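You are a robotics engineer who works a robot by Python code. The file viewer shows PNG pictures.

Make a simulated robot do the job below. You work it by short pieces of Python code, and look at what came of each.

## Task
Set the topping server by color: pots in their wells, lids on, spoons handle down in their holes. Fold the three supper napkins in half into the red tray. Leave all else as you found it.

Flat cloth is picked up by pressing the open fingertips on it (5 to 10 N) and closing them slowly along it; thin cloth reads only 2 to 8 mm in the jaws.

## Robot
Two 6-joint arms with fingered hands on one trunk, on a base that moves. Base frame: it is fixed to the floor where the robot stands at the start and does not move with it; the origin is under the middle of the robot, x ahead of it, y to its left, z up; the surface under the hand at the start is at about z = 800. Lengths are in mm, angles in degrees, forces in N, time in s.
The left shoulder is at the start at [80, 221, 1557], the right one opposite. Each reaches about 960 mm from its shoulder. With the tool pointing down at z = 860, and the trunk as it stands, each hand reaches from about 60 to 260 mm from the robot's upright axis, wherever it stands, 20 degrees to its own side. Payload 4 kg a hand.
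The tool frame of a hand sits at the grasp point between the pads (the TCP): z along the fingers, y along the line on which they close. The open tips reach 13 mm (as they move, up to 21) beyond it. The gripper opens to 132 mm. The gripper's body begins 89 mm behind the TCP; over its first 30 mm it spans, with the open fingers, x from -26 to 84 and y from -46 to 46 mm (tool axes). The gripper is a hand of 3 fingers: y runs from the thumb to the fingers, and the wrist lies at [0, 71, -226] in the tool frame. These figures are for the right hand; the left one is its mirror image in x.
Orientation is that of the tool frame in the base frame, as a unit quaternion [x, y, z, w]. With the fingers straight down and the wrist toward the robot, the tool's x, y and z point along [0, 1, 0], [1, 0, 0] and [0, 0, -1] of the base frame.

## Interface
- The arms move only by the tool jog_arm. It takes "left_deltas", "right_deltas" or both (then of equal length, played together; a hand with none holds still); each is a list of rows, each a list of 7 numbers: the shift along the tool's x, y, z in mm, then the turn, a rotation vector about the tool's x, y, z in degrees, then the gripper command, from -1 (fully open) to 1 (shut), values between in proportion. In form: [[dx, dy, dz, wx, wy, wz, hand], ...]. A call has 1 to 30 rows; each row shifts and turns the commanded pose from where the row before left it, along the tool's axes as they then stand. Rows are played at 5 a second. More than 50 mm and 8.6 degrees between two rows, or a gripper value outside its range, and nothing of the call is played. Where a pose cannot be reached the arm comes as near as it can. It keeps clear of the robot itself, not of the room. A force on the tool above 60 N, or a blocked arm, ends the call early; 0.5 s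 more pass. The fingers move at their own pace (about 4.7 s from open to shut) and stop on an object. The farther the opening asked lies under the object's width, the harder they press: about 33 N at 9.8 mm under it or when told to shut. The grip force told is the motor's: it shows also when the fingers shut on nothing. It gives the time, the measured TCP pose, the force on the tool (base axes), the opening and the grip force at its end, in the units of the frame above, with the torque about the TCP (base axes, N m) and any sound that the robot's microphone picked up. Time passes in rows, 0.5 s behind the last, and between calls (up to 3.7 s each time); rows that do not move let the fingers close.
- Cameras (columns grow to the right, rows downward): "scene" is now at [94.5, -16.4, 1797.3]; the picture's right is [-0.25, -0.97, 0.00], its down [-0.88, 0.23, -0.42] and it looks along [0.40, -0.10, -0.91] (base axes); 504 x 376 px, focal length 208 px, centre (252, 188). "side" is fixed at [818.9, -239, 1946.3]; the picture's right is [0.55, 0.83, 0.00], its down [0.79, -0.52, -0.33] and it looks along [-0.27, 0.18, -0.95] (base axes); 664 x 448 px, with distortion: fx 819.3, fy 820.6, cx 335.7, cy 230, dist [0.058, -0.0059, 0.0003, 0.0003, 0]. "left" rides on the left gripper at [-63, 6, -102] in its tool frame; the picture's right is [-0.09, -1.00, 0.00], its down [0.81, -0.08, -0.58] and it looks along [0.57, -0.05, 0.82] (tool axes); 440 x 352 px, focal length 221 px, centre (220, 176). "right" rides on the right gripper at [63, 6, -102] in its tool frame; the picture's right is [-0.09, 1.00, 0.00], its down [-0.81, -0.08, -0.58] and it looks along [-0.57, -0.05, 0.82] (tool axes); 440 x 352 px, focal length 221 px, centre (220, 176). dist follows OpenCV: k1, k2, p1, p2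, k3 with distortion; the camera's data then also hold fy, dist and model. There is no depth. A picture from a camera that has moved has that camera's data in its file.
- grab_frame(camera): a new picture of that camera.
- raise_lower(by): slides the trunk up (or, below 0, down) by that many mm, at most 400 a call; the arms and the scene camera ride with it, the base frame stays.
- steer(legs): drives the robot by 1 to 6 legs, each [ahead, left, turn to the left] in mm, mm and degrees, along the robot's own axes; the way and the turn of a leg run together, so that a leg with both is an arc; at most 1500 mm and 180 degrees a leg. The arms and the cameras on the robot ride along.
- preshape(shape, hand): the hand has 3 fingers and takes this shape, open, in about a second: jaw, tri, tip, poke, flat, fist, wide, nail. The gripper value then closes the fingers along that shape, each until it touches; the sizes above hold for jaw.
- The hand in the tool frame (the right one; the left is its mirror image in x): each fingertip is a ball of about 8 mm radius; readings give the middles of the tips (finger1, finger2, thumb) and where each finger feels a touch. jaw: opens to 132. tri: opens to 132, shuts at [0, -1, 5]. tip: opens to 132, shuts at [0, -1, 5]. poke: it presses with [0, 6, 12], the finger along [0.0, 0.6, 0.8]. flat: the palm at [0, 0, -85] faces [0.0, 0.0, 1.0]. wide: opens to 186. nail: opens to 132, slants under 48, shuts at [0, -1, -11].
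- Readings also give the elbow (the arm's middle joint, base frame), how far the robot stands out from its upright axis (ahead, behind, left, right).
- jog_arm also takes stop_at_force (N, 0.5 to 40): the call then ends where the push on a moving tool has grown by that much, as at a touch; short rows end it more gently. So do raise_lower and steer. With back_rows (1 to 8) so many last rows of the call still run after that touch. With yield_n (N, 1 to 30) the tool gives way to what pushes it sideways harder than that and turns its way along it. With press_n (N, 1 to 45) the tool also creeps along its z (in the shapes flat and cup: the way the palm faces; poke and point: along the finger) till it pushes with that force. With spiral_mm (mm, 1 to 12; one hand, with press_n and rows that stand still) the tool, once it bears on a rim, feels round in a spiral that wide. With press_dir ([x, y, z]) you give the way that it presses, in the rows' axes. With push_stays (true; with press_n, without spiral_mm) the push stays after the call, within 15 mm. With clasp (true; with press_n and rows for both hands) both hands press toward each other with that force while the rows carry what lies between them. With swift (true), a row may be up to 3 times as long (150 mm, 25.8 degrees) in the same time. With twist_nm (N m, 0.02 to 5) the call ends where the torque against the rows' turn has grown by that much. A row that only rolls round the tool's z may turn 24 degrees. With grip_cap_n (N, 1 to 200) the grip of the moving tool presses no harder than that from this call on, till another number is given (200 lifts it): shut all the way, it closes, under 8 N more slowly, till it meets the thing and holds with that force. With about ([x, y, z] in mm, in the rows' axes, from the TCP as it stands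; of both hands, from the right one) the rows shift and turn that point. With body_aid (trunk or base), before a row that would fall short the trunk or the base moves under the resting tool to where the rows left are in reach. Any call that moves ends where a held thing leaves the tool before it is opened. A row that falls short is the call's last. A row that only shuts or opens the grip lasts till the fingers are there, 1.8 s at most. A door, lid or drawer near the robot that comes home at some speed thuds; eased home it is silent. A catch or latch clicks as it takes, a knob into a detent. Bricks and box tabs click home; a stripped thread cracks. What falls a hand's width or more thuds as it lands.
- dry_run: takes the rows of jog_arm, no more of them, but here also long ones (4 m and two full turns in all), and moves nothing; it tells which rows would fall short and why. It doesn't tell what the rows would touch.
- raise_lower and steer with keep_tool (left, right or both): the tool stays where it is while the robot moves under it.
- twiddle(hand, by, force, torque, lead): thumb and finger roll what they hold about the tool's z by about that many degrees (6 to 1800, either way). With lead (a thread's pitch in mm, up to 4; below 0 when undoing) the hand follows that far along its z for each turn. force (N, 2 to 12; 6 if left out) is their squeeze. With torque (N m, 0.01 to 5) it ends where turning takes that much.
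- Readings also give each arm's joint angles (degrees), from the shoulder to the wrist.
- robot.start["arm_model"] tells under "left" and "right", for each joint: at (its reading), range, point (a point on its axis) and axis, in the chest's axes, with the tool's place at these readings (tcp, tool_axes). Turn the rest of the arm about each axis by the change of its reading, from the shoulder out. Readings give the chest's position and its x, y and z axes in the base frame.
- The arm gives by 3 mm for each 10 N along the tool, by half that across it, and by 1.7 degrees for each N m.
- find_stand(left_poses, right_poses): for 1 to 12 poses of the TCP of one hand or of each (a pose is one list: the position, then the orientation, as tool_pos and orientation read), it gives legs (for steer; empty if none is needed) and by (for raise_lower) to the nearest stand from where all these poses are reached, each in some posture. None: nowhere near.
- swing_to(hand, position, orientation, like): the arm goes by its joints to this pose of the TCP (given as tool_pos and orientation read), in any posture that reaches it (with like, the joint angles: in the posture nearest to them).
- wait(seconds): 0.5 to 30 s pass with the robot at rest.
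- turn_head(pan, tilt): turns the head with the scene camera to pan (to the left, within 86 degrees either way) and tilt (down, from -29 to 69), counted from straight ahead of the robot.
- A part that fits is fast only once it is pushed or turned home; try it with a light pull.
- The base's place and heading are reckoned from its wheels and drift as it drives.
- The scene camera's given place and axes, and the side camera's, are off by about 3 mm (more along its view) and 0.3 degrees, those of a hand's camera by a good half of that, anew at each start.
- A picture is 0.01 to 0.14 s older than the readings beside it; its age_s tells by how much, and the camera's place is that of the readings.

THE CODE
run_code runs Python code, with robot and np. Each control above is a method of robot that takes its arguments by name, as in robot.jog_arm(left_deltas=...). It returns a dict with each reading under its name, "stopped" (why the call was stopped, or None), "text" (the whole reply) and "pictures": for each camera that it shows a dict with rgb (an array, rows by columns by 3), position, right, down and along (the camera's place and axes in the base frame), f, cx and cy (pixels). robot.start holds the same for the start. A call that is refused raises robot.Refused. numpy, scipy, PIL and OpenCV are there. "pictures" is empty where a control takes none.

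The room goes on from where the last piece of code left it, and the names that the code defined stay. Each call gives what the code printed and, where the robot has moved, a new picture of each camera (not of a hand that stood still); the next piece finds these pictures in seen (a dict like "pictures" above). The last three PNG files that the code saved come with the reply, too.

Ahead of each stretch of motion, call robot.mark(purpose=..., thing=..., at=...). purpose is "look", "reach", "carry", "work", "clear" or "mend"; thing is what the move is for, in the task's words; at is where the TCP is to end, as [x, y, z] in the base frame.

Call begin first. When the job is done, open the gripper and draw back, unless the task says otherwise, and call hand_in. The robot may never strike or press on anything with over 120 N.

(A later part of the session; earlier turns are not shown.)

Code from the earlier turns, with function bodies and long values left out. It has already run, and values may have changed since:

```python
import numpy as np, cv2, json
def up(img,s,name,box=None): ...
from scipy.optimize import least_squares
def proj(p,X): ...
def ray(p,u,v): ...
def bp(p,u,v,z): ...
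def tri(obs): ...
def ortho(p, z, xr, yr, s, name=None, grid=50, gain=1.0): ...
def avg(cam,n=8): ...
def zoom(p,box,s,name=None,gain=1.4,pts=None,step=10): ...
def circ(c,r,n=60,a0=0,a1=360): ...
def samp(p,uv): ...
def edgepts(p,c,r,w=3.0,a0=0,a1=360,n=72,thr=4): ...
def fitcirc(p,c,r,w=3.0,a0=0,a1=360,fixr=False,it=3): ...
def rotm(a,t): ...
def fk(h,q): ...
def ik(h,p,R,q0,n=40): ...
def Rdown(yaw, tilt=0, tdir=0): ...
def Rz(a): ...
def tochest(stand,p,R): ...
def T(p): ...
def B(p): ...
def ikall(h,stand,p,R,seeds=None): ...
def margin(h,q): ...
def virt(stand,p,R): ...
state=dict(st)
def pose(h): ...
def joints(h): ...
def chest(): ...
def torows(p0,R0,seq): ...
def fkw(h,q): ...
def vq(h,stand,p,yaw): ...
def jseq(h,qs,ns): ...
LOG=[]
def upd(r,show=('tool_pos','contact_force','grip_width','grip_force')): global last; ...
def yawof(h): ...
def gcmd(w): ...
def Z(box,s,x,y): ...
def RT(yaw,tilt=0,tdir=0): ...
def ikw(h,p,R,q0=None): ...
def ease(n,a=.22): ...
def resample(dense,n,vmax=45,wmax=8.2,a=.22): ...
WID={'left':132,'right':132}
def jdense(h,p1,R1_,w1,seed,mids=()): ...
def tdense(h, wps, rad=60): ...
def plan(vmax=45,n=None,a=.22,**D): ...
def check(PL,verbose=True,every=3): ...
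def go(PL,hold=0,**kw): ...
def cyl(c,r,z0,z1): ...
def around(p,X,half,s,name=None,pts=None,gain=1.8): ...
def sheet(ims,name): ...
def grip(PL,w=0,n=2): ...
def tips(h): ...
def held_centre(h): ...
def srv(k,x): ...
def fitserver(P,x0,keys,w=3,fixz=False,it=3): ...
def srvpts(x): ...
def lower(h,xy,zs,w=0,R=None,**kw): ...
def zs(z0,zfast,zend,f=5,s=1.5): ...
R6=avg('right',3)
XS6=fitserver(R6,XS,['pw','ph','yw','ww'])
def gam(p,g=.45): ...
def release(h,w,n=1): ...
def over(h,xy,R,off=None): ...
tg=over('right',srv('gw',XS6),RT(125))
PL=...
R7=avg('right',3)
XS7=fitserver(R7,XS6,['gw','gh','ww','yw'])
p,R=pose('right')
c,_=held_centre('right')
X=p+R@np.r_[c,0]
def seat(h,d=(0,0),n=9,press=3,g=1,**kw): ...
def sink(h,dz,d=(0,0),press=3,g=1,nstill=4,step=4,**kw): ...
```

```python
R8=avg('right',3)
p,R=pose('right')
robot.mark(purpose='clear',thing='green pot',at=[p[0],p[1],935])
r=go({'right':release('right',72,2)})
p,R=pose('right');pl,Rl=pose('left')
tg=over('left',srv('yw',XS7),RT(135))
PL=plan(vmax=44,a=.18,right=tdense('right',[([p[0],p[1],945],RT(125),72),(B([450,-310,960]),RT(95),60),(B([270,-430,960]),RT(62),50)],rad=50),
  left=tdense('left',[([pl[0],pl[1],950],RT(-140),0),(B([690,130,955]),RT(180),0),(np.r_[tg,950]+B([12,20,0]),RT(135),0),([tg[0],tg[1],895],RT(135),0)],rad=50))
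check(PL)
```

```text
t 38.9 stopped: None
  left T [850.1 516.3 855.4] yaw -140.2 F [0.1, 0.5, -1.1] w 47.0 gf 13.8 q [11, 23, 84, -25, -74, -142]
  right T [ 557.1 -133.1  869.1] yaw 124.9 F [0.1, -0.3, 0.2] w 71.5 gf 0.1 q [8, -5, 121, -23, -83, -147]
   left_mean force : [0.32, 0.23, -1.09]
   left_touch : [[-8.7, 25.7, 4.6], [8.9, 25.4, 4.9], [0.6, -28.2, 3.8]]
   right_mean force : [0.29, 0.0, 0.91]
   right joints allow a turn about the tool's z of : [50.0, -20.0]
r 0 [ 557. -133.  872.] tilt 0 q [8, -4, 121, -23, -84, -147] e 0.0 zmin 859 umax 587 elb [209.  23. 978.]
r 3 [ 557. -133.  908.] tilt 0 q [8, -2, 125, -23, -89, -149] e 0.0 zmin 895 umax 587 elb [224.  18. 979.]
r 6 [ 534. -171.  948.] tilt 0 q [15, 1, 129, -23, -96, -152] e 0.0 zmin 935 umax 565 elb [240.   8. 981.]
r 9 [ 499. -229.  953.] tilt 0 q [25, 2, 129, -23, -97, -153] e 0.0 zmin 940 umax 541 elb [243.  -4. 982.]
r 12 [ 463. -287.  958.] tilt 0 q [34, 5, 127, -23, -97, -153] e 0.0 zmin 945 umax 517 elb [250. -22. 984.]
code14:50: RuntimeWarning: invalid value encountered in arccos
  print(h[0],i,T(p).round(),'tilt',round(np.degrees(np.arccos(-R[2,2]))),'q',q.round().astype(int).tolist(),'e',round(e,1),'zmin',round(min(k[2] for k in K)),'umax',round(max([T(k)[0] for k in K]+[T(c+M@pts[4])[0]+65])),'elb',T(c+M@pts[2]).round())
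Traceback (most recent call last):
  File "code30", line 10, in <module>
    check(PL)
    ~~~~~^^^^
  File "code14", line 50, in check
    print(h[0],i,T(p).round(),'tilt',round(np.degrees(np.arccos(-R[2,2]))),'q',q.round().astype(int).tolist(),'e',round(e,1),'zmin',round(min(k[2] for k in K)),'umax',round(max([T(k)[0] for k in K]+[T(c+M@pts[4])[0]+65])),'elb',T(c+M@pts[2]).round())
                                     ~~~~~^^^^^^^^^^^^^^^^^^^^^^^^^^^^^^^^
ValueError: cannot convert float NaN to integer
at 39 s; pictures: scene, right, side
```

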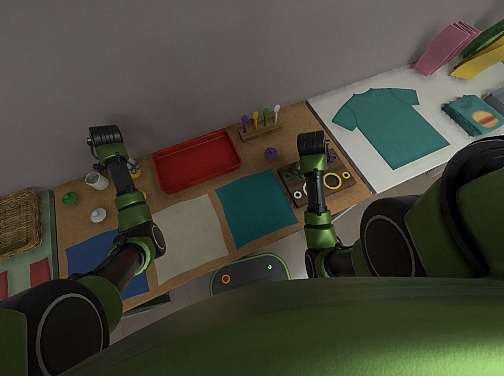

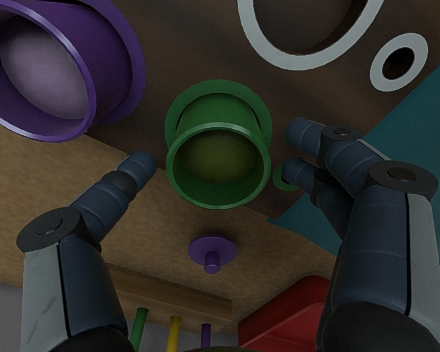

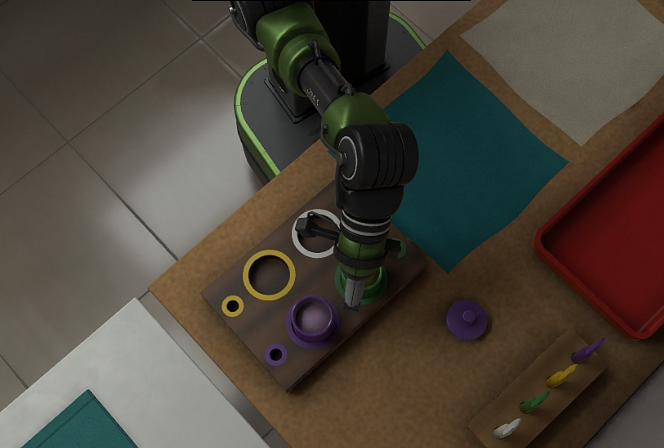

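```python
def segd(a,b,c,d):
    t=np.linspace(0,1,12)[:,None];P=a+(b-a)*t;Q=c+(d-c)*t;return np.linalg.norm(P[:,None]-Q[None],axis=-1).min()
def check(PL,verbose=True,every=3):
    SK={}
    for h,seq in PL.items():
        q=joints(h);sg=1 if h=='right' else -1;mn=99;c,M=chest();SK[h]=[]
        for i,(p,R,g) in enumerate(seq):
            q,e=ikw(h,p,R,q);mn=min(mn,margin(h,q));pts=c+fk(h,q)[2]@M.T;SK[h].append([pts[1],pts[2],pts[4],p+R@[0,0,-130],p])
            if e>1 or (verbose and (i%every==0 or i==len(seq)-1)):
                w=66*(1-g)/2+16;K=[p+R@np.array(k) for k in([0,w,13],[0,-w,13],[sg*84,0,-100],[0,-max(w,50),-60],[0,max(w,50),-60])]
                print(h[0],i,T(p).round(),'tilt',round(np.degrees(np.arccos(min(1,-R[2,2])))),'q',q.round().astype(int).tolist(),'e',round(e,1),'umax',round(max([T(k)[0] for k in K]+[T(pts[4])[0]+65])),'elb',T(pts[2]).round())
        rows=np.array(torows(*pose(h),seq));print(h,'rows',len(rows),'max',np.linalg.norm(rows[:,:3],axis=1).max().round(1),np.linalg.norm(rows[:,3:6],axis=1).max().round(1),'margin',round(mn,1))
    for h in('left','right'):
        if h not in SK:
            c,M=chest();p,R=pose(h);pts=c+fk(h,joints(h))[2]@M.T;SK[h]=[[pts[1],pts[2],pts[4],p+R@[0,0,-130],p]]*len(seq)
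    print('arm-arm axis distance',round(min(segd(a[i],a[i+1],b[j],b[j+1]) for a,b in zip(SK['left'],SK['right']) for i in range(4) for j in range(4))))
    if len(seq)<=30: print(robot.dry_run(**{h+'_deltas':torows(*pose(h),s) for h,s in PL.items()})['text'].split('\nleft fingertips')[0].split('\nright fingertips')[0])
def join(**S):
    # each value: (seq, delay)
    n=max(len(s)+d for s,d in S.values());out={}
    for h,(s,d) in S.items():
        p,R=pose(h);out[h]=[(p,R,gcmd(WID[h]))]*d+list(s)+[s[-1]]*(n-len(s)-d)
    return out
sR=plan(vmax=40,right=tdense('right',[([p[0],p[1],945],RT(125),72),(B([450,-310,960]),RT(95),60),(B([270,-430,960]),RT(62),50)],rad=50))['right']
sL=plan(vmax=44,a=.18,left=tdense('left',[([pl[0],pl[1],950],RT(-140),0),(B([690,130,955]),RT(180),0),(np.r_[tg,950]+B([12,20,0]),RT(135),0),([tg[0],tg[1],895],RT(135),0)],rad=50))['left']
PL=join(left=(sL,0),right=(sR,0));check(PL)
```

```text
l 0 [850. 516. 861.] tilt 0 q [11, 23, 83, -25, -75, -142] e 0.0 umax 889 elb [ 457.  465. 1026.]
l 3 [848. 510. 930.] tilt 0 q [10, 26, 91, -24, -84, -146] e 0.0 umax 886 elb [ 471.  463. 1034.]
l 6 [800. 396. 952.] tilt 0 q [-2, 21, 103, -24, -91, -148] e 0.0 umax 845 elb [ 439.  426. 1018.]
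l 9 [750. 274. 953.] tilt 0 q [-17, 19, 107, -25, -93, -147] e 0.0 umax 798 elb [ 413.  391. 1012.]
l 12 [699. 152. 955.] tilt 0 q [-32, 21, 104, -26, -93, -145] e 0.0 umax 749 elb [ 400.  350. 1018.]
l 15 [632.  39. 954.] tilt 0 q [-45, 25, 98, -26, -90, -145] e 0.0 umax 681 elb [ 383.  306. 1029.]
l 18 [561. -73. 952.] tilt 0 q [-56, 32, 86, -24, -84, -146] e 0.0 umax 605 elb [ 367.  253. 1055.]
l 21 [ 491. -183.  948.] tilt 0 q [-65, 43, 65, -21, -74, -148] e 0.0 umax 547 elb [ 348.  190. 1105.]
l 24 [ 467. -222.  900.] tilt 0 q [-68, 48, 47, -23, -62, -143] e 0.0 umax 526 elb [ 341.  164. 1134.]
l 25 [ 466. -223.  895.] tilt 0 q [-68, 49, 45, -23, -61, -142] e 0.1 umax 525 elb [ 340.  162. 1136.]
left rows 26 max 44.1 5.0 margin 21.8
r 0 [ 557. -133.  875.] tilt 0 q [8, -4, 121, -23, -84, -147] e 0.0 umax 587 elb [210.  23. 978.]
r 3 [ 543. -156.  944.] tilt 0 q [12, 1, 129, -23, -96, -152] e 0.0 umax 572 elb [240.  10. 980.]
r 6 [ 484. -254.  955.] tilt 0 q [29, 3, 128, -23, -97, -153] e 0.0 umax 531 elb [246. -11. 983.]
r 9 [ 407. -339.  960.] tilt 0 q [45, 7, 125, -24, -98, -152] e 0.0 umax 475 elb [247. -40. 987.]
r 12 [ 311. -403.  960.] tilt 0 q [60, 10, 120, -25, -97, -150] e 0.0 umax 401 elb [236. -70. 992.]
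r 15 [ 270. -430.  960.] tilt 0 q [66, 13, 117, -26, -97, -148] e 0.0 umax 368 elb [230. -89. 997.]
r 18 [ 270. -430.  960.] tilt 0 q [66, 13, 117, -26, -97, -148] e 0.0 umax 368 elb [230. -89. 997.]
r 21 [ 270. -430.  960.] tilt 0 q [66, 13, 117, -26, -97, -148] e 0.0 umax 368 elb [230. -89. 997.]
r 24 [ 270. -430.  960.] tilt 0 q [66, 13, 117, -26, -97, -148] e 0.0 umax 368 elb [230. -89. 997.]
r 25 [ 270. -430.  960.] tilt 0 q [66, 13, 117, -26, -97, -148] e 0.0 umax 368 elb [230. -89. 997.]
right rows 26 max 38.5 5.9 margin 17.3
arm-arm axis distance 162
every row is in reach
at 39 s; pictures: scene, side
```

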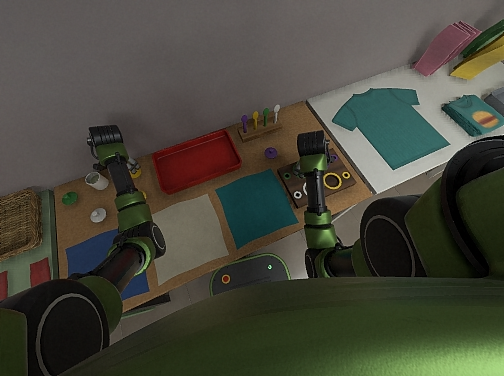

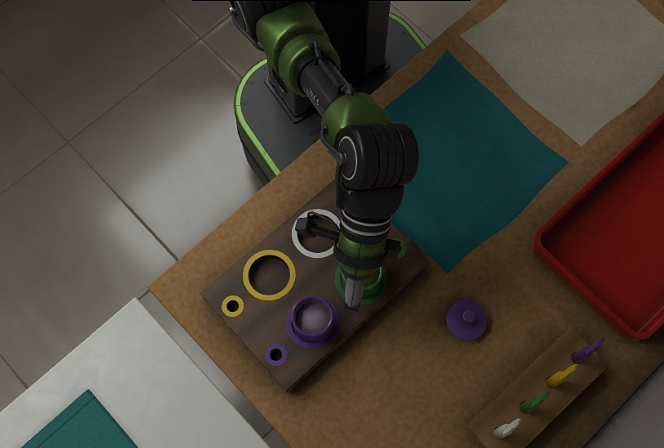

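```python
robot.mark(purpose='carry',thing='yellow pot',at=[tg[0],tg[1],869])
r=go(PL)
L9=avg('left',3);XL=fitserver(L9,XS7,['yw','yh','ww','pw','ph'])
p,R=pose('left');c,_=held_centre('left');X=p+R@np.r_[c,0];print('pot',X,c)
zoom(L9,(60,0,380,220),4.8,'a.png',1.6,pts=srvpts(XL)+cyl(X,26.8,X[2]-55.4,X[2]+8.6),step=20)
```

```text
t 45.6 stopped: None
  left T [ 466.7 -223.2  893.9] yaw 135.0 F [0.5, -0.1, -1.5] w 47.0 gf 13.7 q [-68, 48, 48, -23, -62, -143]
  right T [ 270.3 -429.   960.7] yaw 62.1 F [0.0, -0.6, -0.4] w 49.4 gf 0.0 q [66, 12, 118, -26, -97, -148]
   left_touch : [[-9.4, 25.3, 4.9], [8.5, 24.7, 4.8], [0.0, -27.6, 3.6]]
   left joints allow a turn about the tool's z of : [20.0, -30.0]
   right joints allow a turn about the tool's z of : [40.0, -20.0]
server [ -8.49  -3.65   0.14 828.72] n 273 inl 192 {'gh': [559.9, 25.8], 'wh': [469.2, 11.5], 'ph': [594.9, -197.2], 'yh': [504.3, -211.4], 'gw': [570.3, -40.3], 'ww': [479.6, -54.6], 'pw': [584.5, -131.1], 'yw': [493.8, -145.3]}
pot [ 498.13276672 -142.23541025  893.90381037] [-1.30353221 -0.33902925]
at 46 s; pictures: scene, right, left, side, a.png
```

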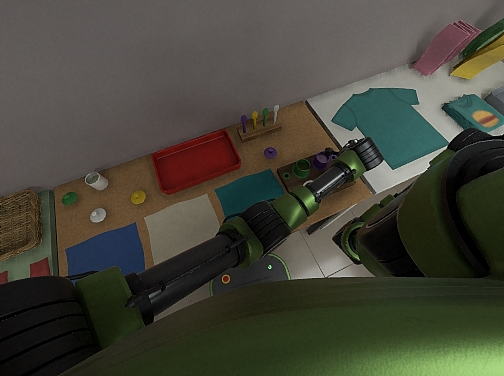

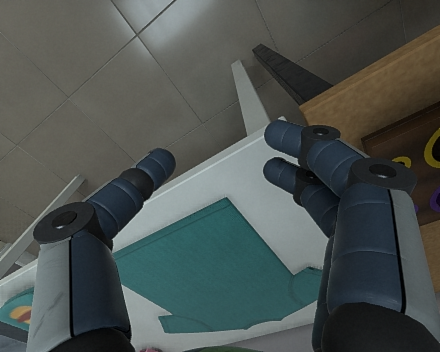

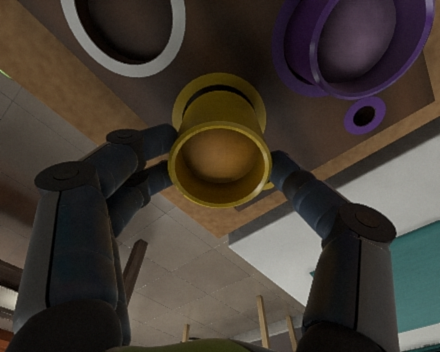

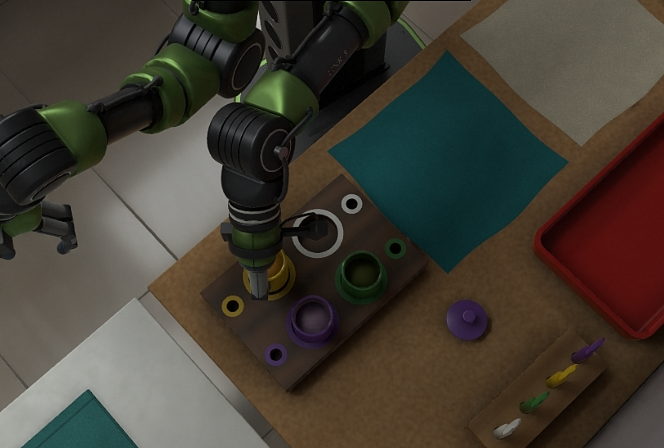

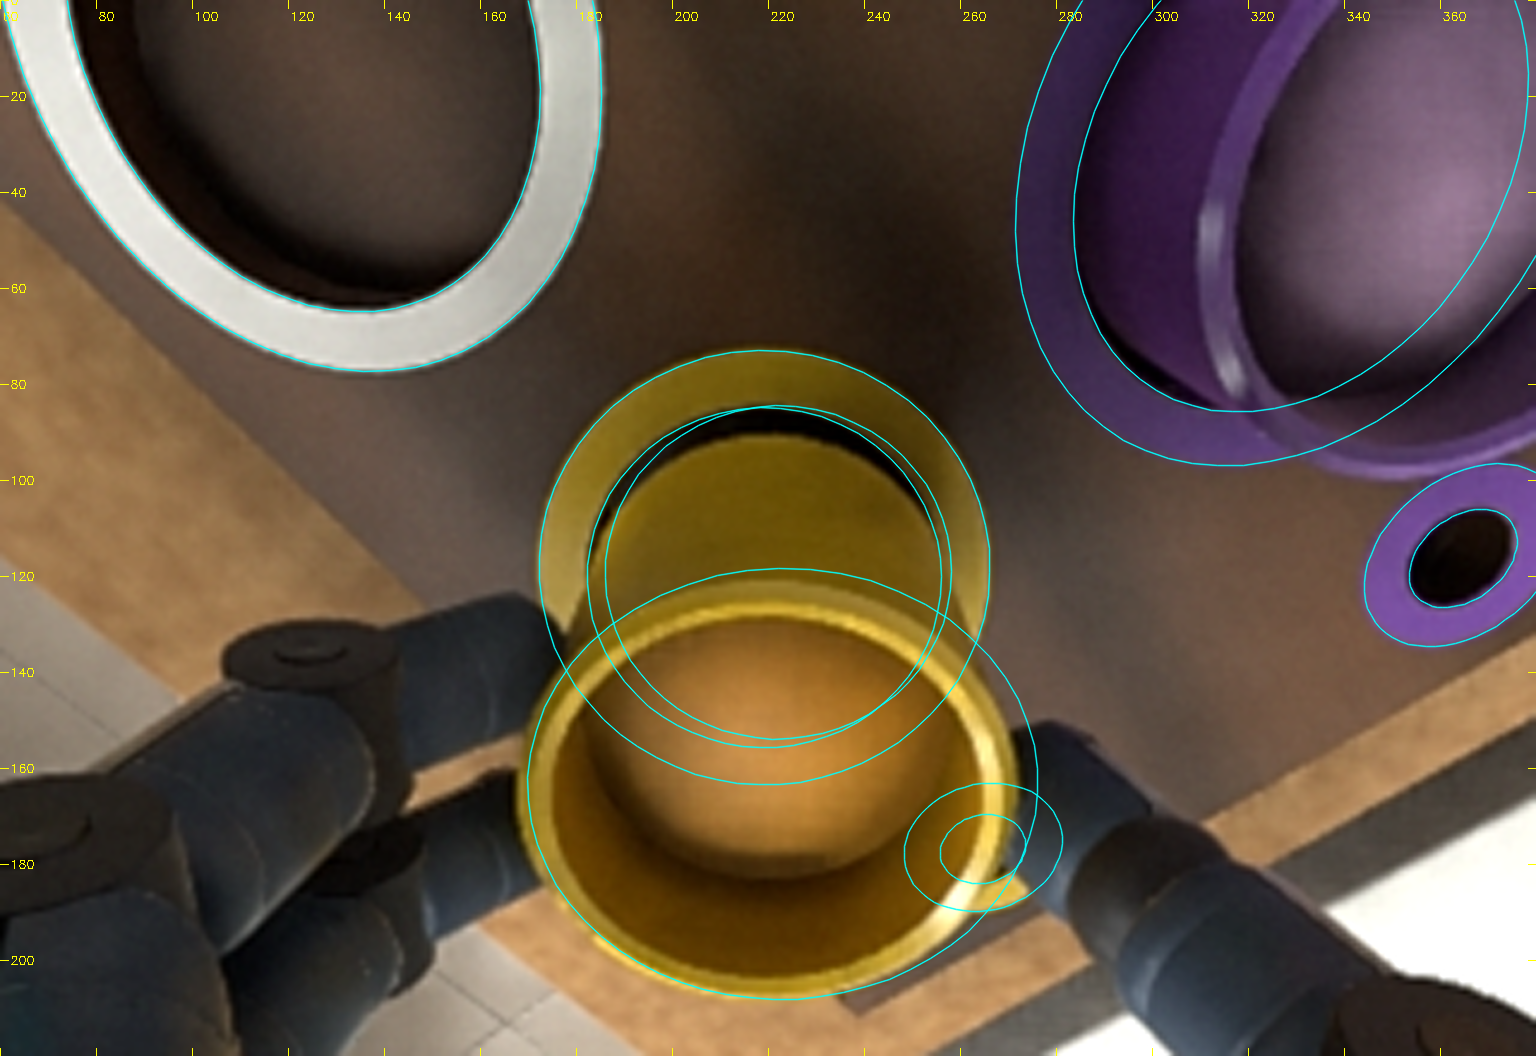

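```python
def fitcz(P,c,r,w=1.5,a0=0,a1=360,it=3):
    c=np.array(c,float)
    for k in range(it):
        e=edgepts(P,c,r,w,a0,a1,n=90);D=np.array([ray(P,u,v) for u,v in e])
        def res(y):
            Q=P['position']+D*((y[2]-P['position'][2])/D[:,2:3]);return np.linalg.norm(Q[:,:2]-y[:2],axis=1)-r
        s=least_squares(res,c,loss='cauchy',f_scale=.2);c=s.x
    return c,(np.abs(s.fun)<.3).sum(),len(s.fun)
f=fitcz(L9,p+R@[-.5,1.4,-6.6],26.7,w=1.2);print(f,R.T@(f[0]-p))
d=R.T@np.r_[(srv('yw',XL)-f[0])[:2],0];print('shift tool',d)
around(L9,f[0],70,6,'a.png',pts=cyl(f[0],26.7,f[0][2]-64,f[0][2])+[circ(srv('yw',XL),29.2)]);
```

```text
(array([ 495.65011474, -143.15199338,  899.66318642]), np.int64(50), 90) [ 0.86320184  1.1656071  -5.763283  ]
shift tool [ 2.82143508  0.251793   -0.00951989]
at 46 s; pictures: a.png
```

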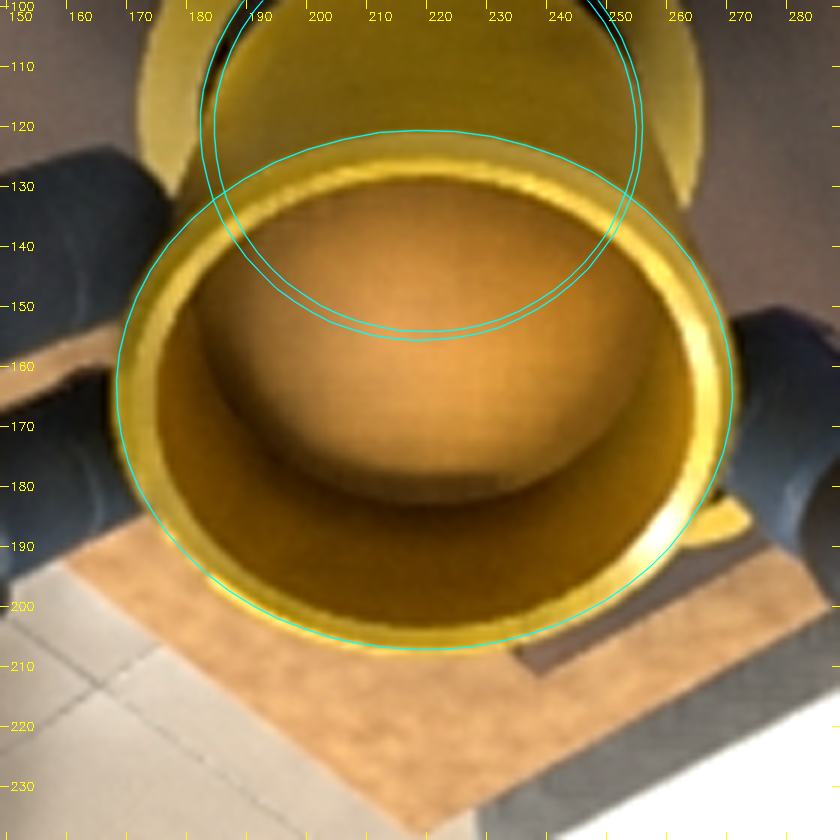

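```python
def sink(h,dz,d=(0,0),press=3,g=1,nstill=4,step=4,**kw):
    n=int(np.ceil(dz/step));e=np.diff(np.r_[0,ease(n,.3)]) if n>2 else np.ones(n)/n
    rows=([[float(d[0]),float(d[1]),0,0,0,0,g]] if np.hypot(*d)>0 else [])+[[0,0,float(dz*e[i]),0,0,0,g] for i in range(n)]+[[0,0,0,0,0,0,g]]*nstill
    return upd(robot.jog_arm(**{h+'_deltas':rows},press_n=press,**kw))
r=sink('left',16,(2.4,.25),nstill=5,step=3.5)
```

```text
t 48.0 stopped: None
  left T [ 464.9 -224.3  879.4] yaw 135.1 F [-0.1, 1.7, 1.7] w 47.0 gf 13.9 q [-68, 48, 44, -24, -59, -141]
  right T [ 270.  -428.8  960.9] yaw 62.1 F [-0.1, -0.1, 0.0] w 49.4 gf 0.1 q [66, 12, 118, -26, -97, -148]
   left_mean force : [-0.51, 3.52, 4.49]
   left_touch : [[-8.8, 25.9, 4.6], [9.1, 25.7, 5.1], [-0.1, -27.5, 4.5]]
   right_mean force : [-0.26, -0.05, -0.22]
   left joints allow a turn about the tool's z of : [20.0, -30.0]
at 48 s; pictures: scene, left, side
```

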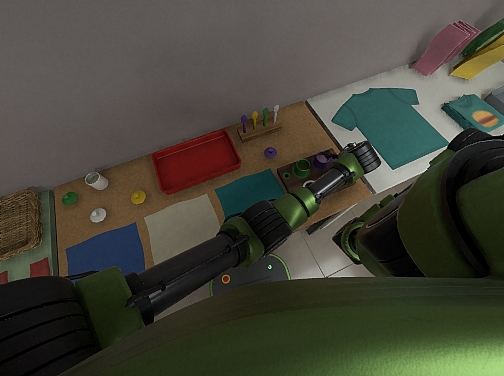

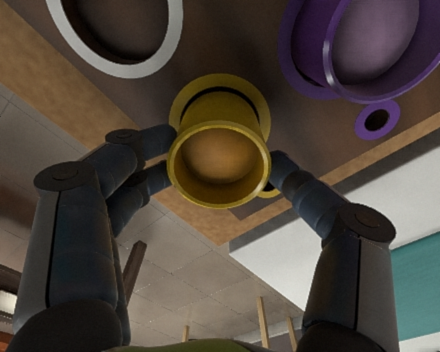

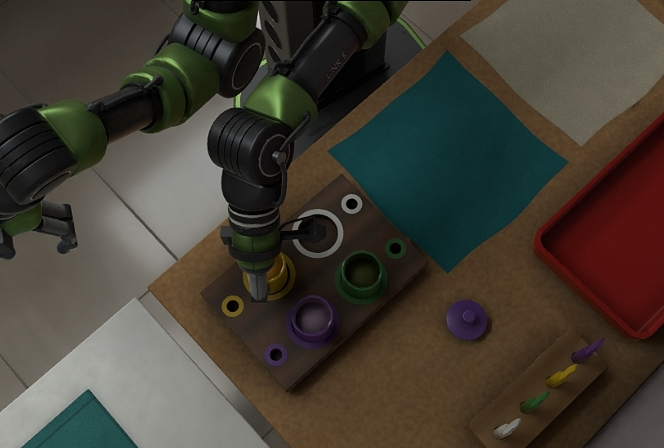

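```python
L10=avg('left',3);XL2=fitserver(L10,XL,['yw','yh','ww','pw','ph'])
p,R=pose('left');f=fitcz(L10,p+R@[.8,1.2,-5.8],26.7,w=1.2);print(f,R.T@(f[0]-p),state['left_fingertips'],state['left_ft_torque'])
d=R.T@np.r_[(srv('yw',XL2)-f[0])[:2],0];print('shift tool',d,(srv('yw',XL2)-f[0])[:2])
sheet([zoom(gam(L9,.6),(155,60,285,220),5.5,None,1.3),zoom(gam(L10,.6),(155,60,285,220),5.5,None,1.3,pts=[circ(srv('yw',XL2),29.2),circ(f[0],26.7),circ([f[0][0],f[0][1],XL2[3]],26.7)])],'a.png')
S10=avg('side',3);zoom(gam(S10,.6),(215,220,400,360),7,'b.png',1.3);
```

```text
server [ -8.58  -3.66   0.11 828.82] n 270 inl 196 {'gh': [559.9, 25.8], 'wh': [469.2, 11.5], 'ph': [594.8, -197.2], 'yh': [504.1, -211.4], 'gw': [570.2, -40.4], 'ww': [479.6, -54.6], 'pw': [584.4, -131.1], 'yw': [493.7, -145.3]}
(array([ 493.95874853, -143.75791441,  886.73256829]), np.int64(58), 89) [ 0.26140971  1.67281841 -7.33662377] [[-12.2, 31.0, 4.7], [12.3, 30.5, 4.1], [-0.2, -33.5, 4.2]] [-0.01, -0.06, 0.05]
shift tool [ 1.41169831 -0.68027762 -0.00376725] [-0.26284421 -1.54486144]
at 48 s; pictures: a.png, b.png
```

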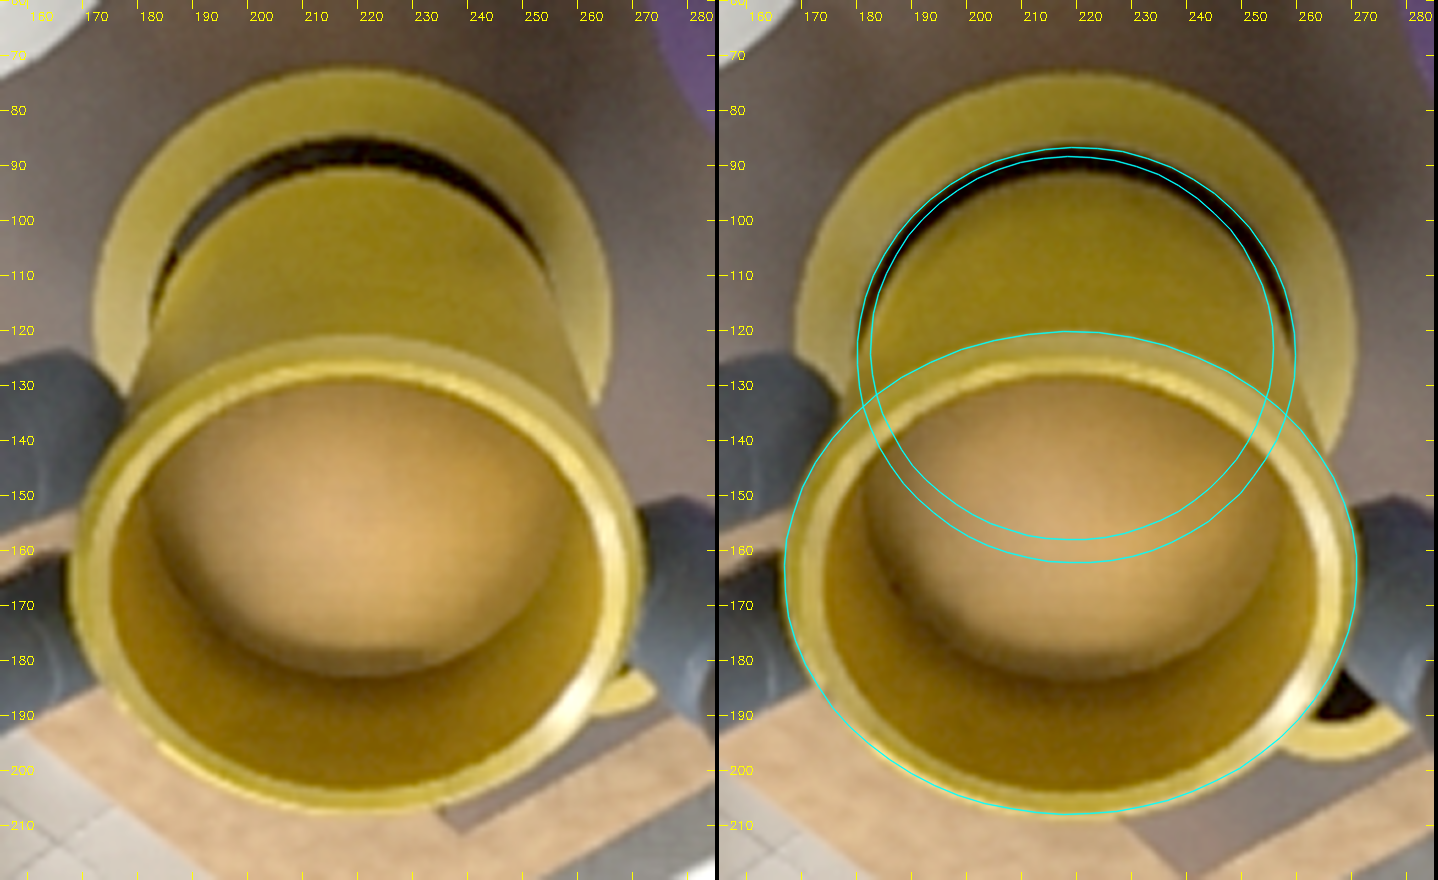

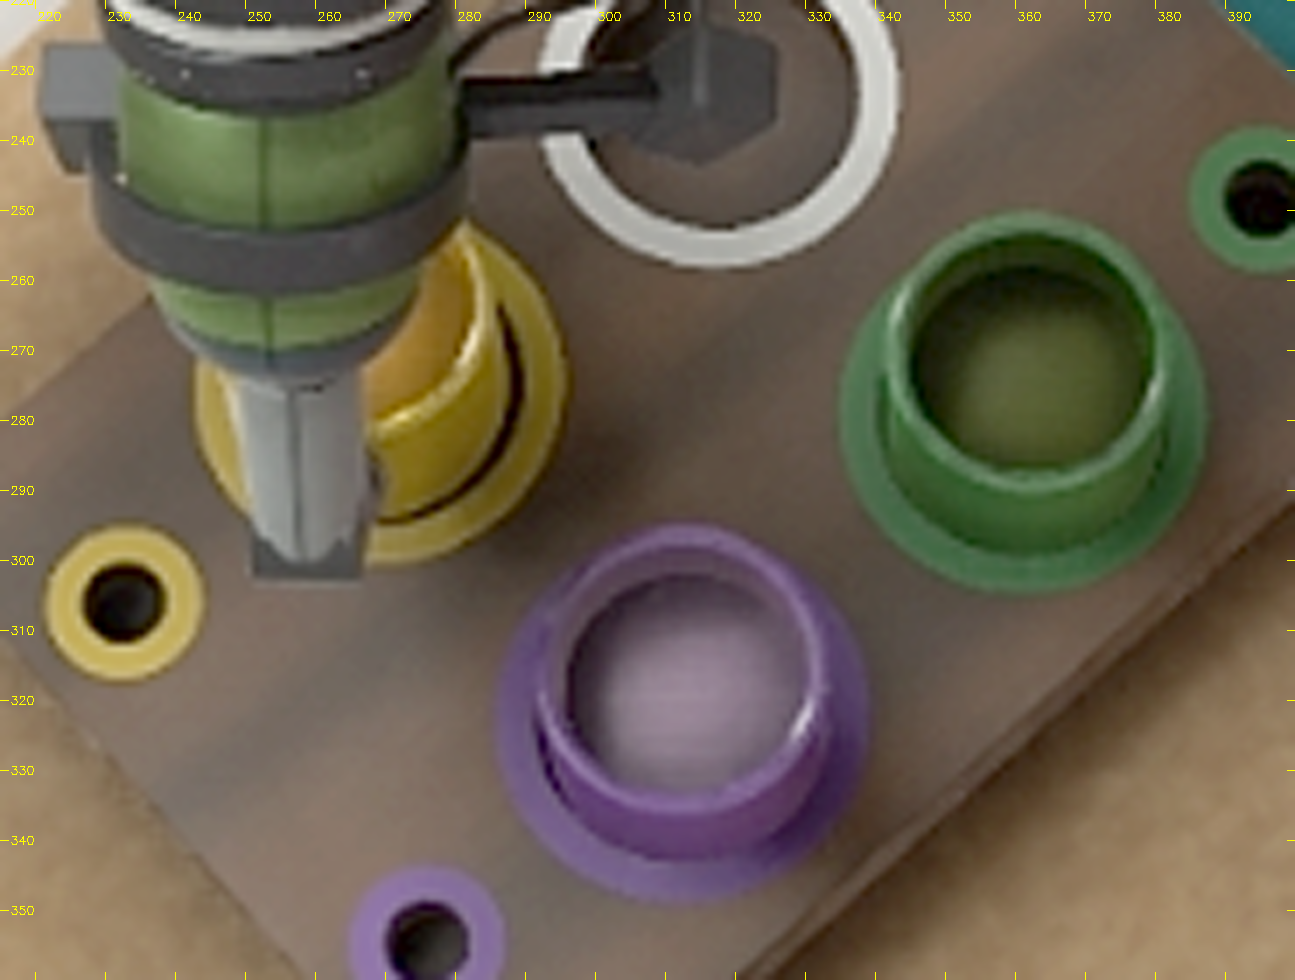

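```python
r=sink('left',6,(-1.5,.8),nstill=6,step=2.5)
```

```text
t 50.3 stopped: None
  left T [ 465.2 -222.8  878.9] yaw 135.1 F [1.4, -0.8, 0.7] w 47.0 gf 13.9 q [-68, 47, 45, -24, -59, -141]
  right T [ 270.1 -428.9  960.9] yaw 62.1 F [-0.2, -0.5, -0.3] w 49.4 gf 0.1 q [66, 12, 118, -26, -97, -148]
   left_mean force : [0.76, 0.89, 2.9]
   left_touch : [[-8.3, 25.8, 4.6], [8.1, 24.0, 5.5], [0.8, -28.0, 4.0]]
   right_mean force : [-0.26, -0.13, -0.26]
   left joints allow a turn about the tool's z of : [20.0, -30.0]
at 50 s; pictures: scene, side
```

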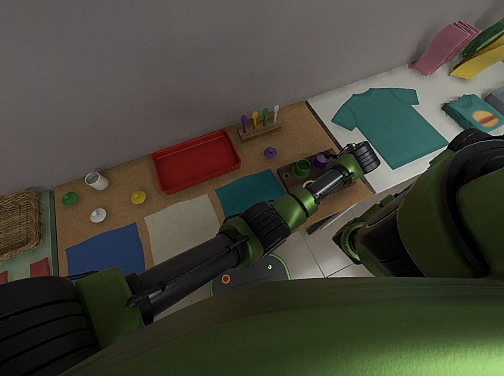

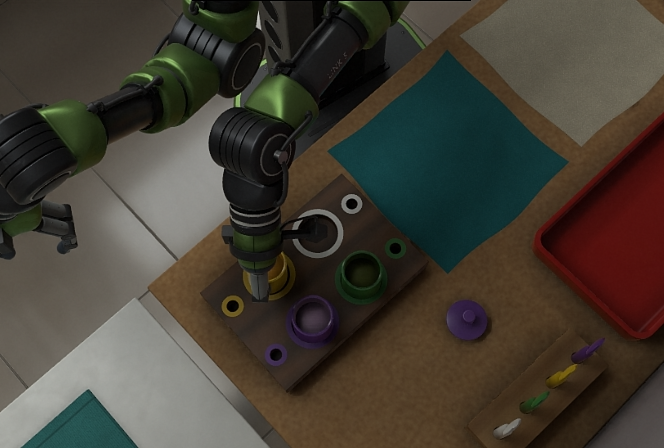

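```python
L11=avg('left',3);S11=avg('side',3)
gp=[x for x in LOG if abs(x['right_tool_pos'][2]-884)<.3][0]['pictures']['right']
sheet([zoom(gam(q,.6),(165,65,275,150),4.6,None,1.3) for q in(gp,L10,L11)],'a.png')
sheet([zoom(gam(q,.6),(235,240,305,310),10,None,1.3) for q in(S10,S11)],'b.png')
print(state['left_ft_torque'],state['left_fingertips'],[ (x['left_ft_torque'],x['left_contact_force']) for x in LOG[-4:]])
```

```text
Traceback (most recent call last):
  File "code37", line 3, in <module>
    gp=[x for x in LOG if abs(x['right_tool_pos'][2]-884)<.3][0]['pictures']['right']
       ~~~~~~~~~~~~~~~~~~~~~~~~~~~~~~~~~~~~~~~~~~~~~~~~~~~~~~~~~~~~~~~~~~~~~^^^^^^^^^
KeyError: 'right'
at 50 s; pictures: none, as the robot has not moved
```

```python
sheet([zoom(gam(q,.6),(165,65,275,150),4.6,None,1.3) for q in(R6,L10,L11)],'a.png')
sheet([zoom(gam(q,.6),(235,240,305,310),10,None,1.3) for q in(S10,S11)],'b.png')
print(state['left_ft_torque'],state['left_fingertips'],[ (x['left_ft_torque'],x['left_contact_force']) for x in LOG[-4:]])
zoom(gam(L11,.6),(40,0,200,90),9,'c.png',1.6);
```

```text
[0.0, -0.04, 0.05] [[-12.2, 31.0, 4.7], [12.0, 29.4, 5.0], [-0.2, -33.5, 4.2]] [([-0.07, 0.01, 0.02], [0.1, 0.5, -1.1]), ([0.02, 0.09, 0.01], [0.5, -0.1, -1.5]), ([-0.01, -0.06, 0.05], [-0.1, 1.7, 1.7]), ([0.0, -0.04, 0.05], [1.4, -0.8, 0.7])]
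at 50 s; pictures: a.png, b.png, c.png
```

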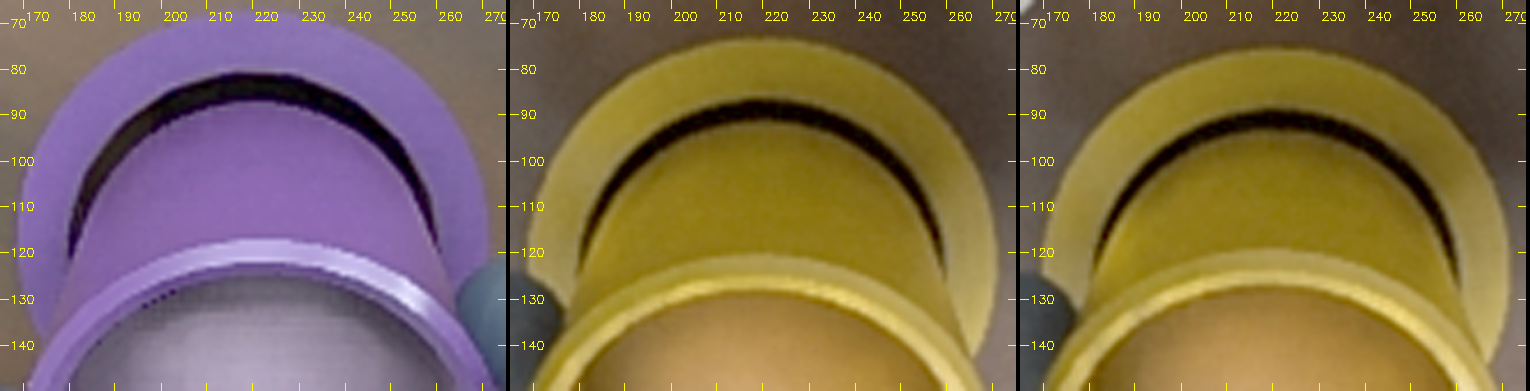

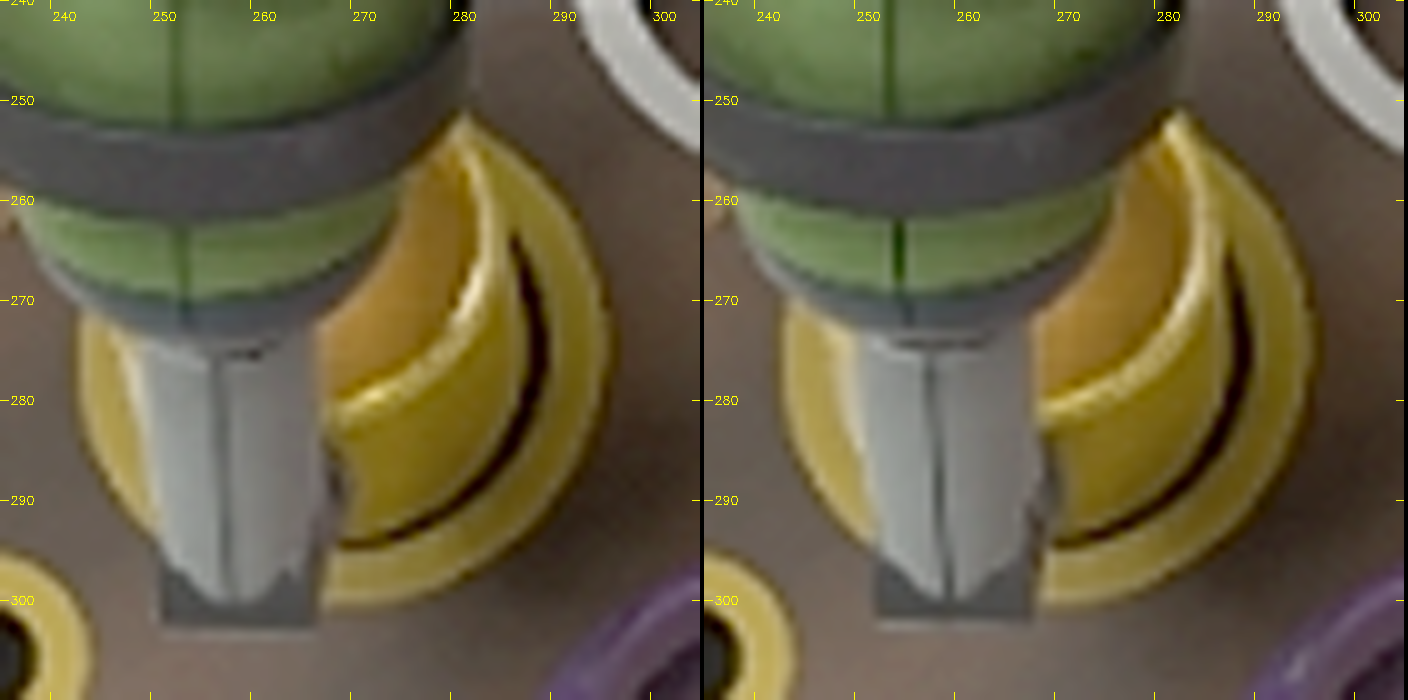

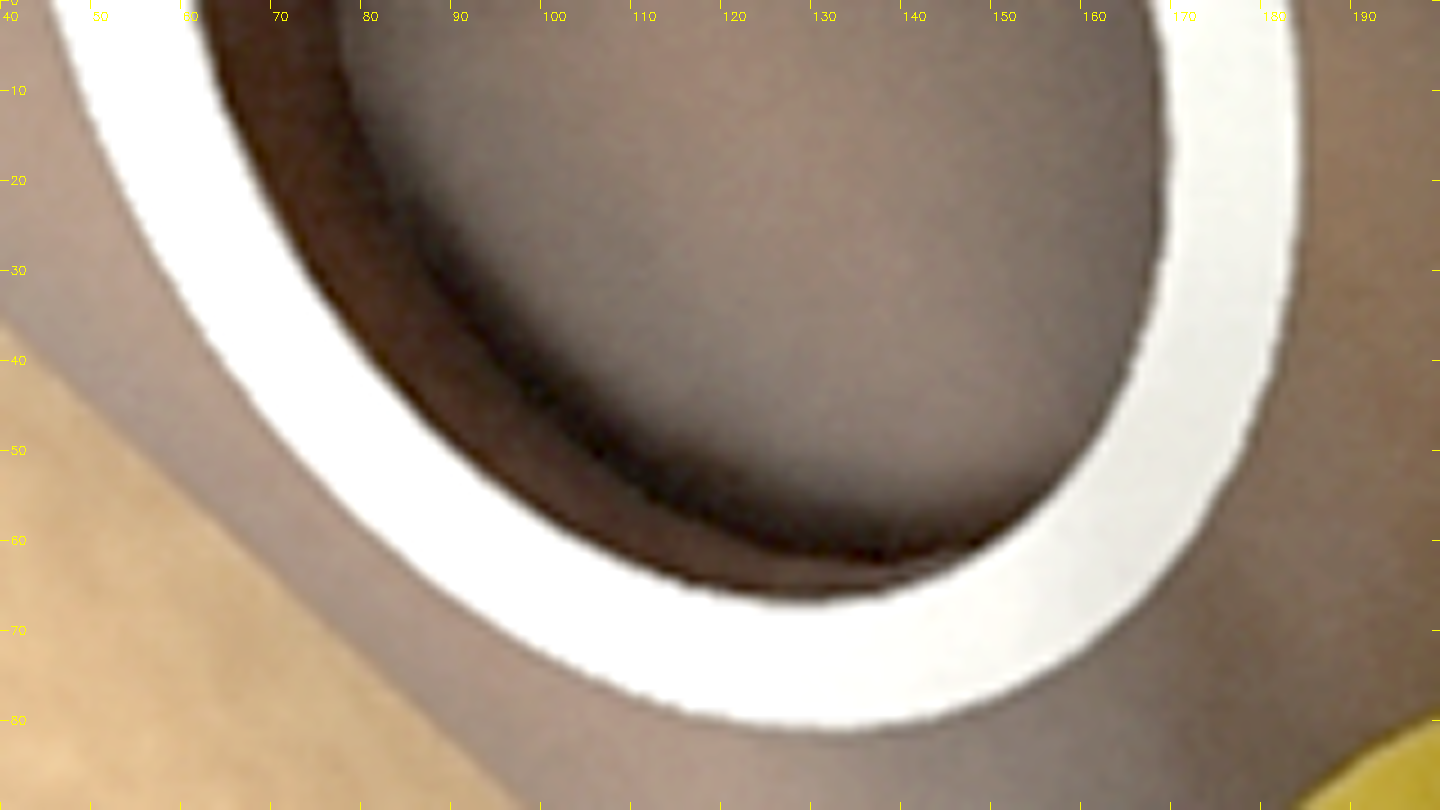

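```python
robot.mark(purpose='mend',thing='yellow pot',at=list(pose('left')[0]+[0,0,-10]))
r=upd(robot.jog_arm(left_deltas=[[0,0,-3.5,0,0,0,1],[0,0,0,0,-1.2,0,1]]))
L12=avg('left',3);S12=avg('side',3)
sheet([zoom(gam(q,.6),(165,65,275,150),4.6,None,1.3) for q in(L10,L11,L12)],'a.png')
sheet([zoom(gam(q,.6),(235,240,305,310),10,None,1.3) for q in(S11,S12)],'b.png')
```

```text
t 51.0 stopped: None
  left T [ 464.8 -223.2  881.4] yaw 135.0 F [0.1, 0.2, -2.9] w 47.0 gf 13.4 q [-68, 48, 44, -25, -60, -141]
  right T [ 270.1 -429.1  960.9] yaw 62.1 F [-0.2, -0.4, -0.4] w 49.4 gf 0.1 q [66, 12, 118, -26, -98, -148]
   left_touch : [[-9.6, 25.8, 4.8], [9.2, 24.9, 5.2], [0.0, -28.5, 4.6]]
   left joints allow a turn about the tool's z of : [20.0, -30.0]
at 51 s; pictures: scene, side, a.png, b.png
```

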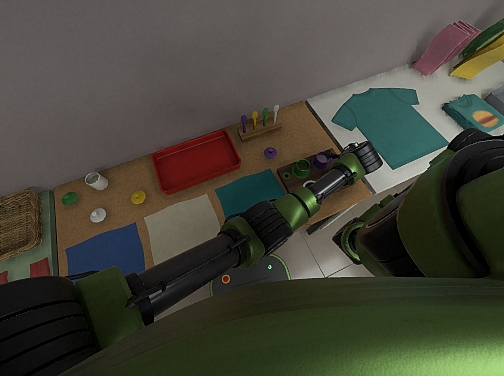

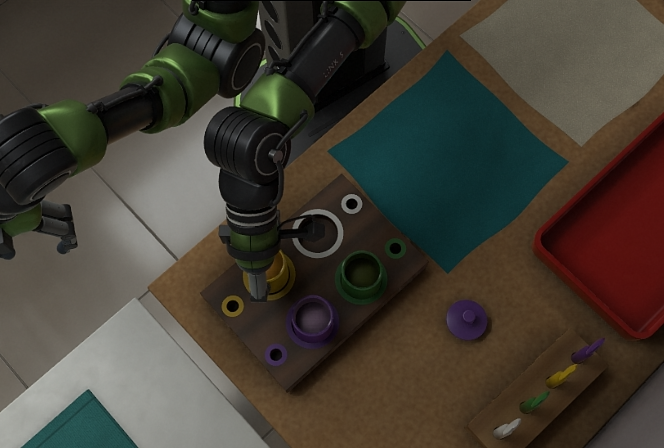

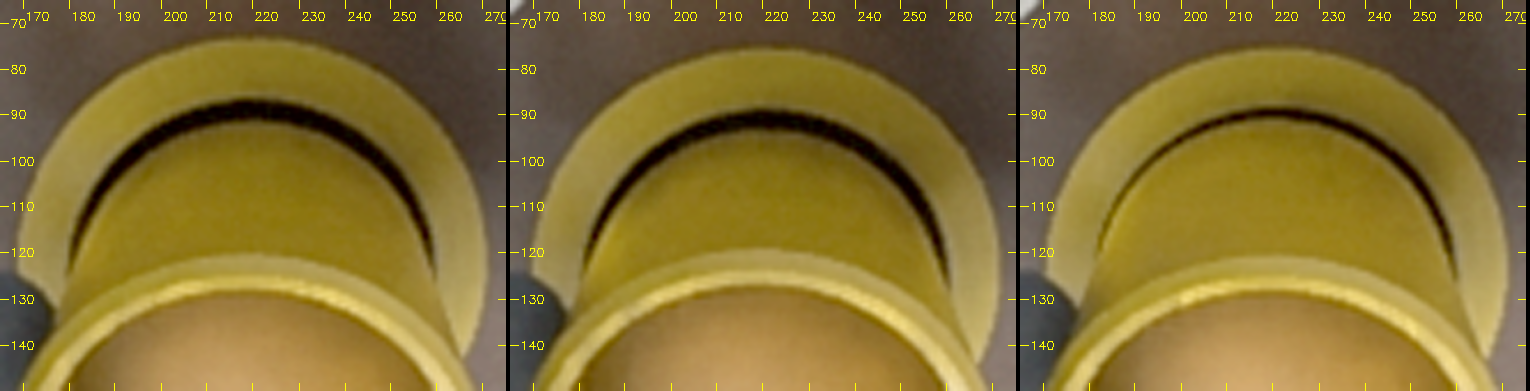

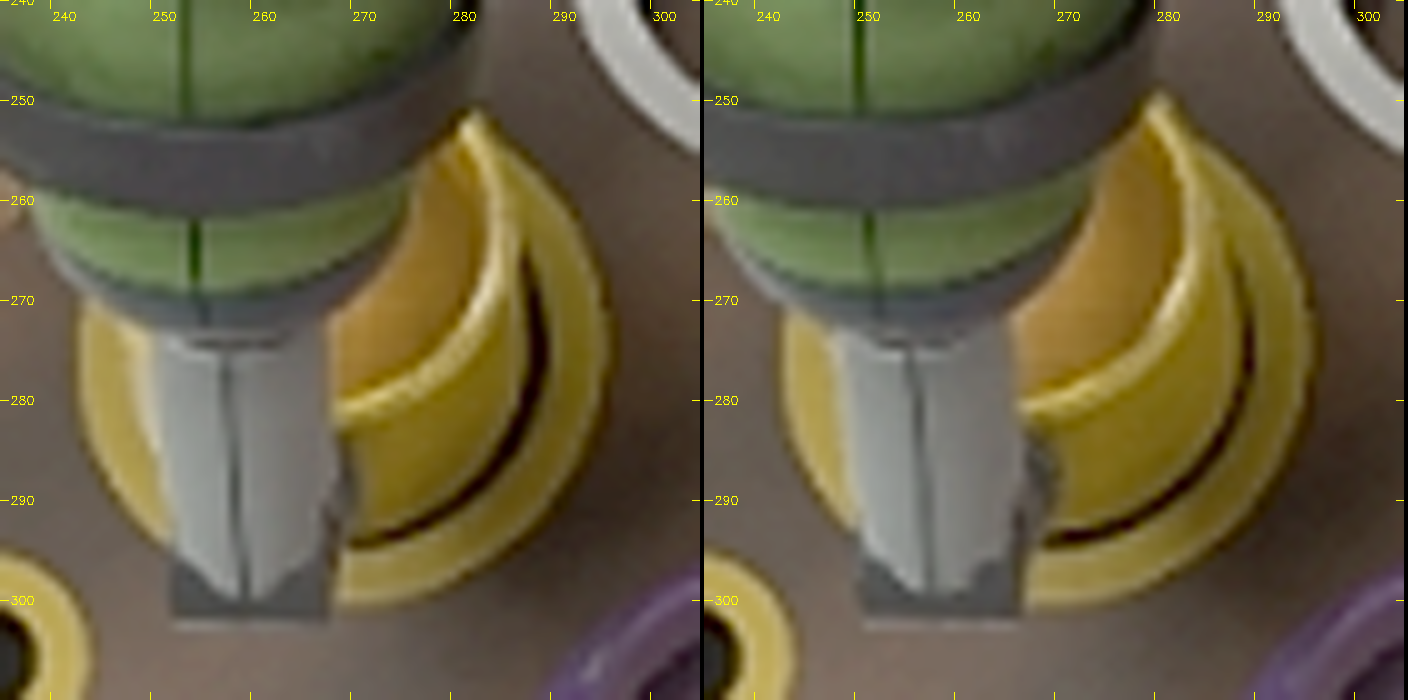

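```python
robot.mark(purpose='carry',thing='yellow pot',at=list(pose('left')[0]+[0,0,-12]))
r=sink('left',7,(0.1,-.5),nstill=6,step=2.5)
```

```text
t 53.1 stopped: None
  left T [ 465.8 -223.4  868.9] yaw 135.1 F [1.4, 0.7, 1.5] w 47.0 gf 14.1 q [-68, 49, 41, -26, -58, -140]
  right T [ 270.1 -429.   960.8] yaw 62.1 F [-0.2, 0.0, -0.5] w 49.4 gf 0.0 q [66, 12, 118, -26, -97, -148]
   left_mean force : [0.86, 1.07, 2.01]
   left_touch : [[-9.2, 26.1, 5.7], [8.8, 24.2, 5.3], [0.9, -28.0, 4.4]]
   right_mean force : [-0.25, -0.19, -0.19]
   left joints allow a turn about the tool's z of : [20.0, -20.0]
at 53 s; pictures: scene, left, side
```

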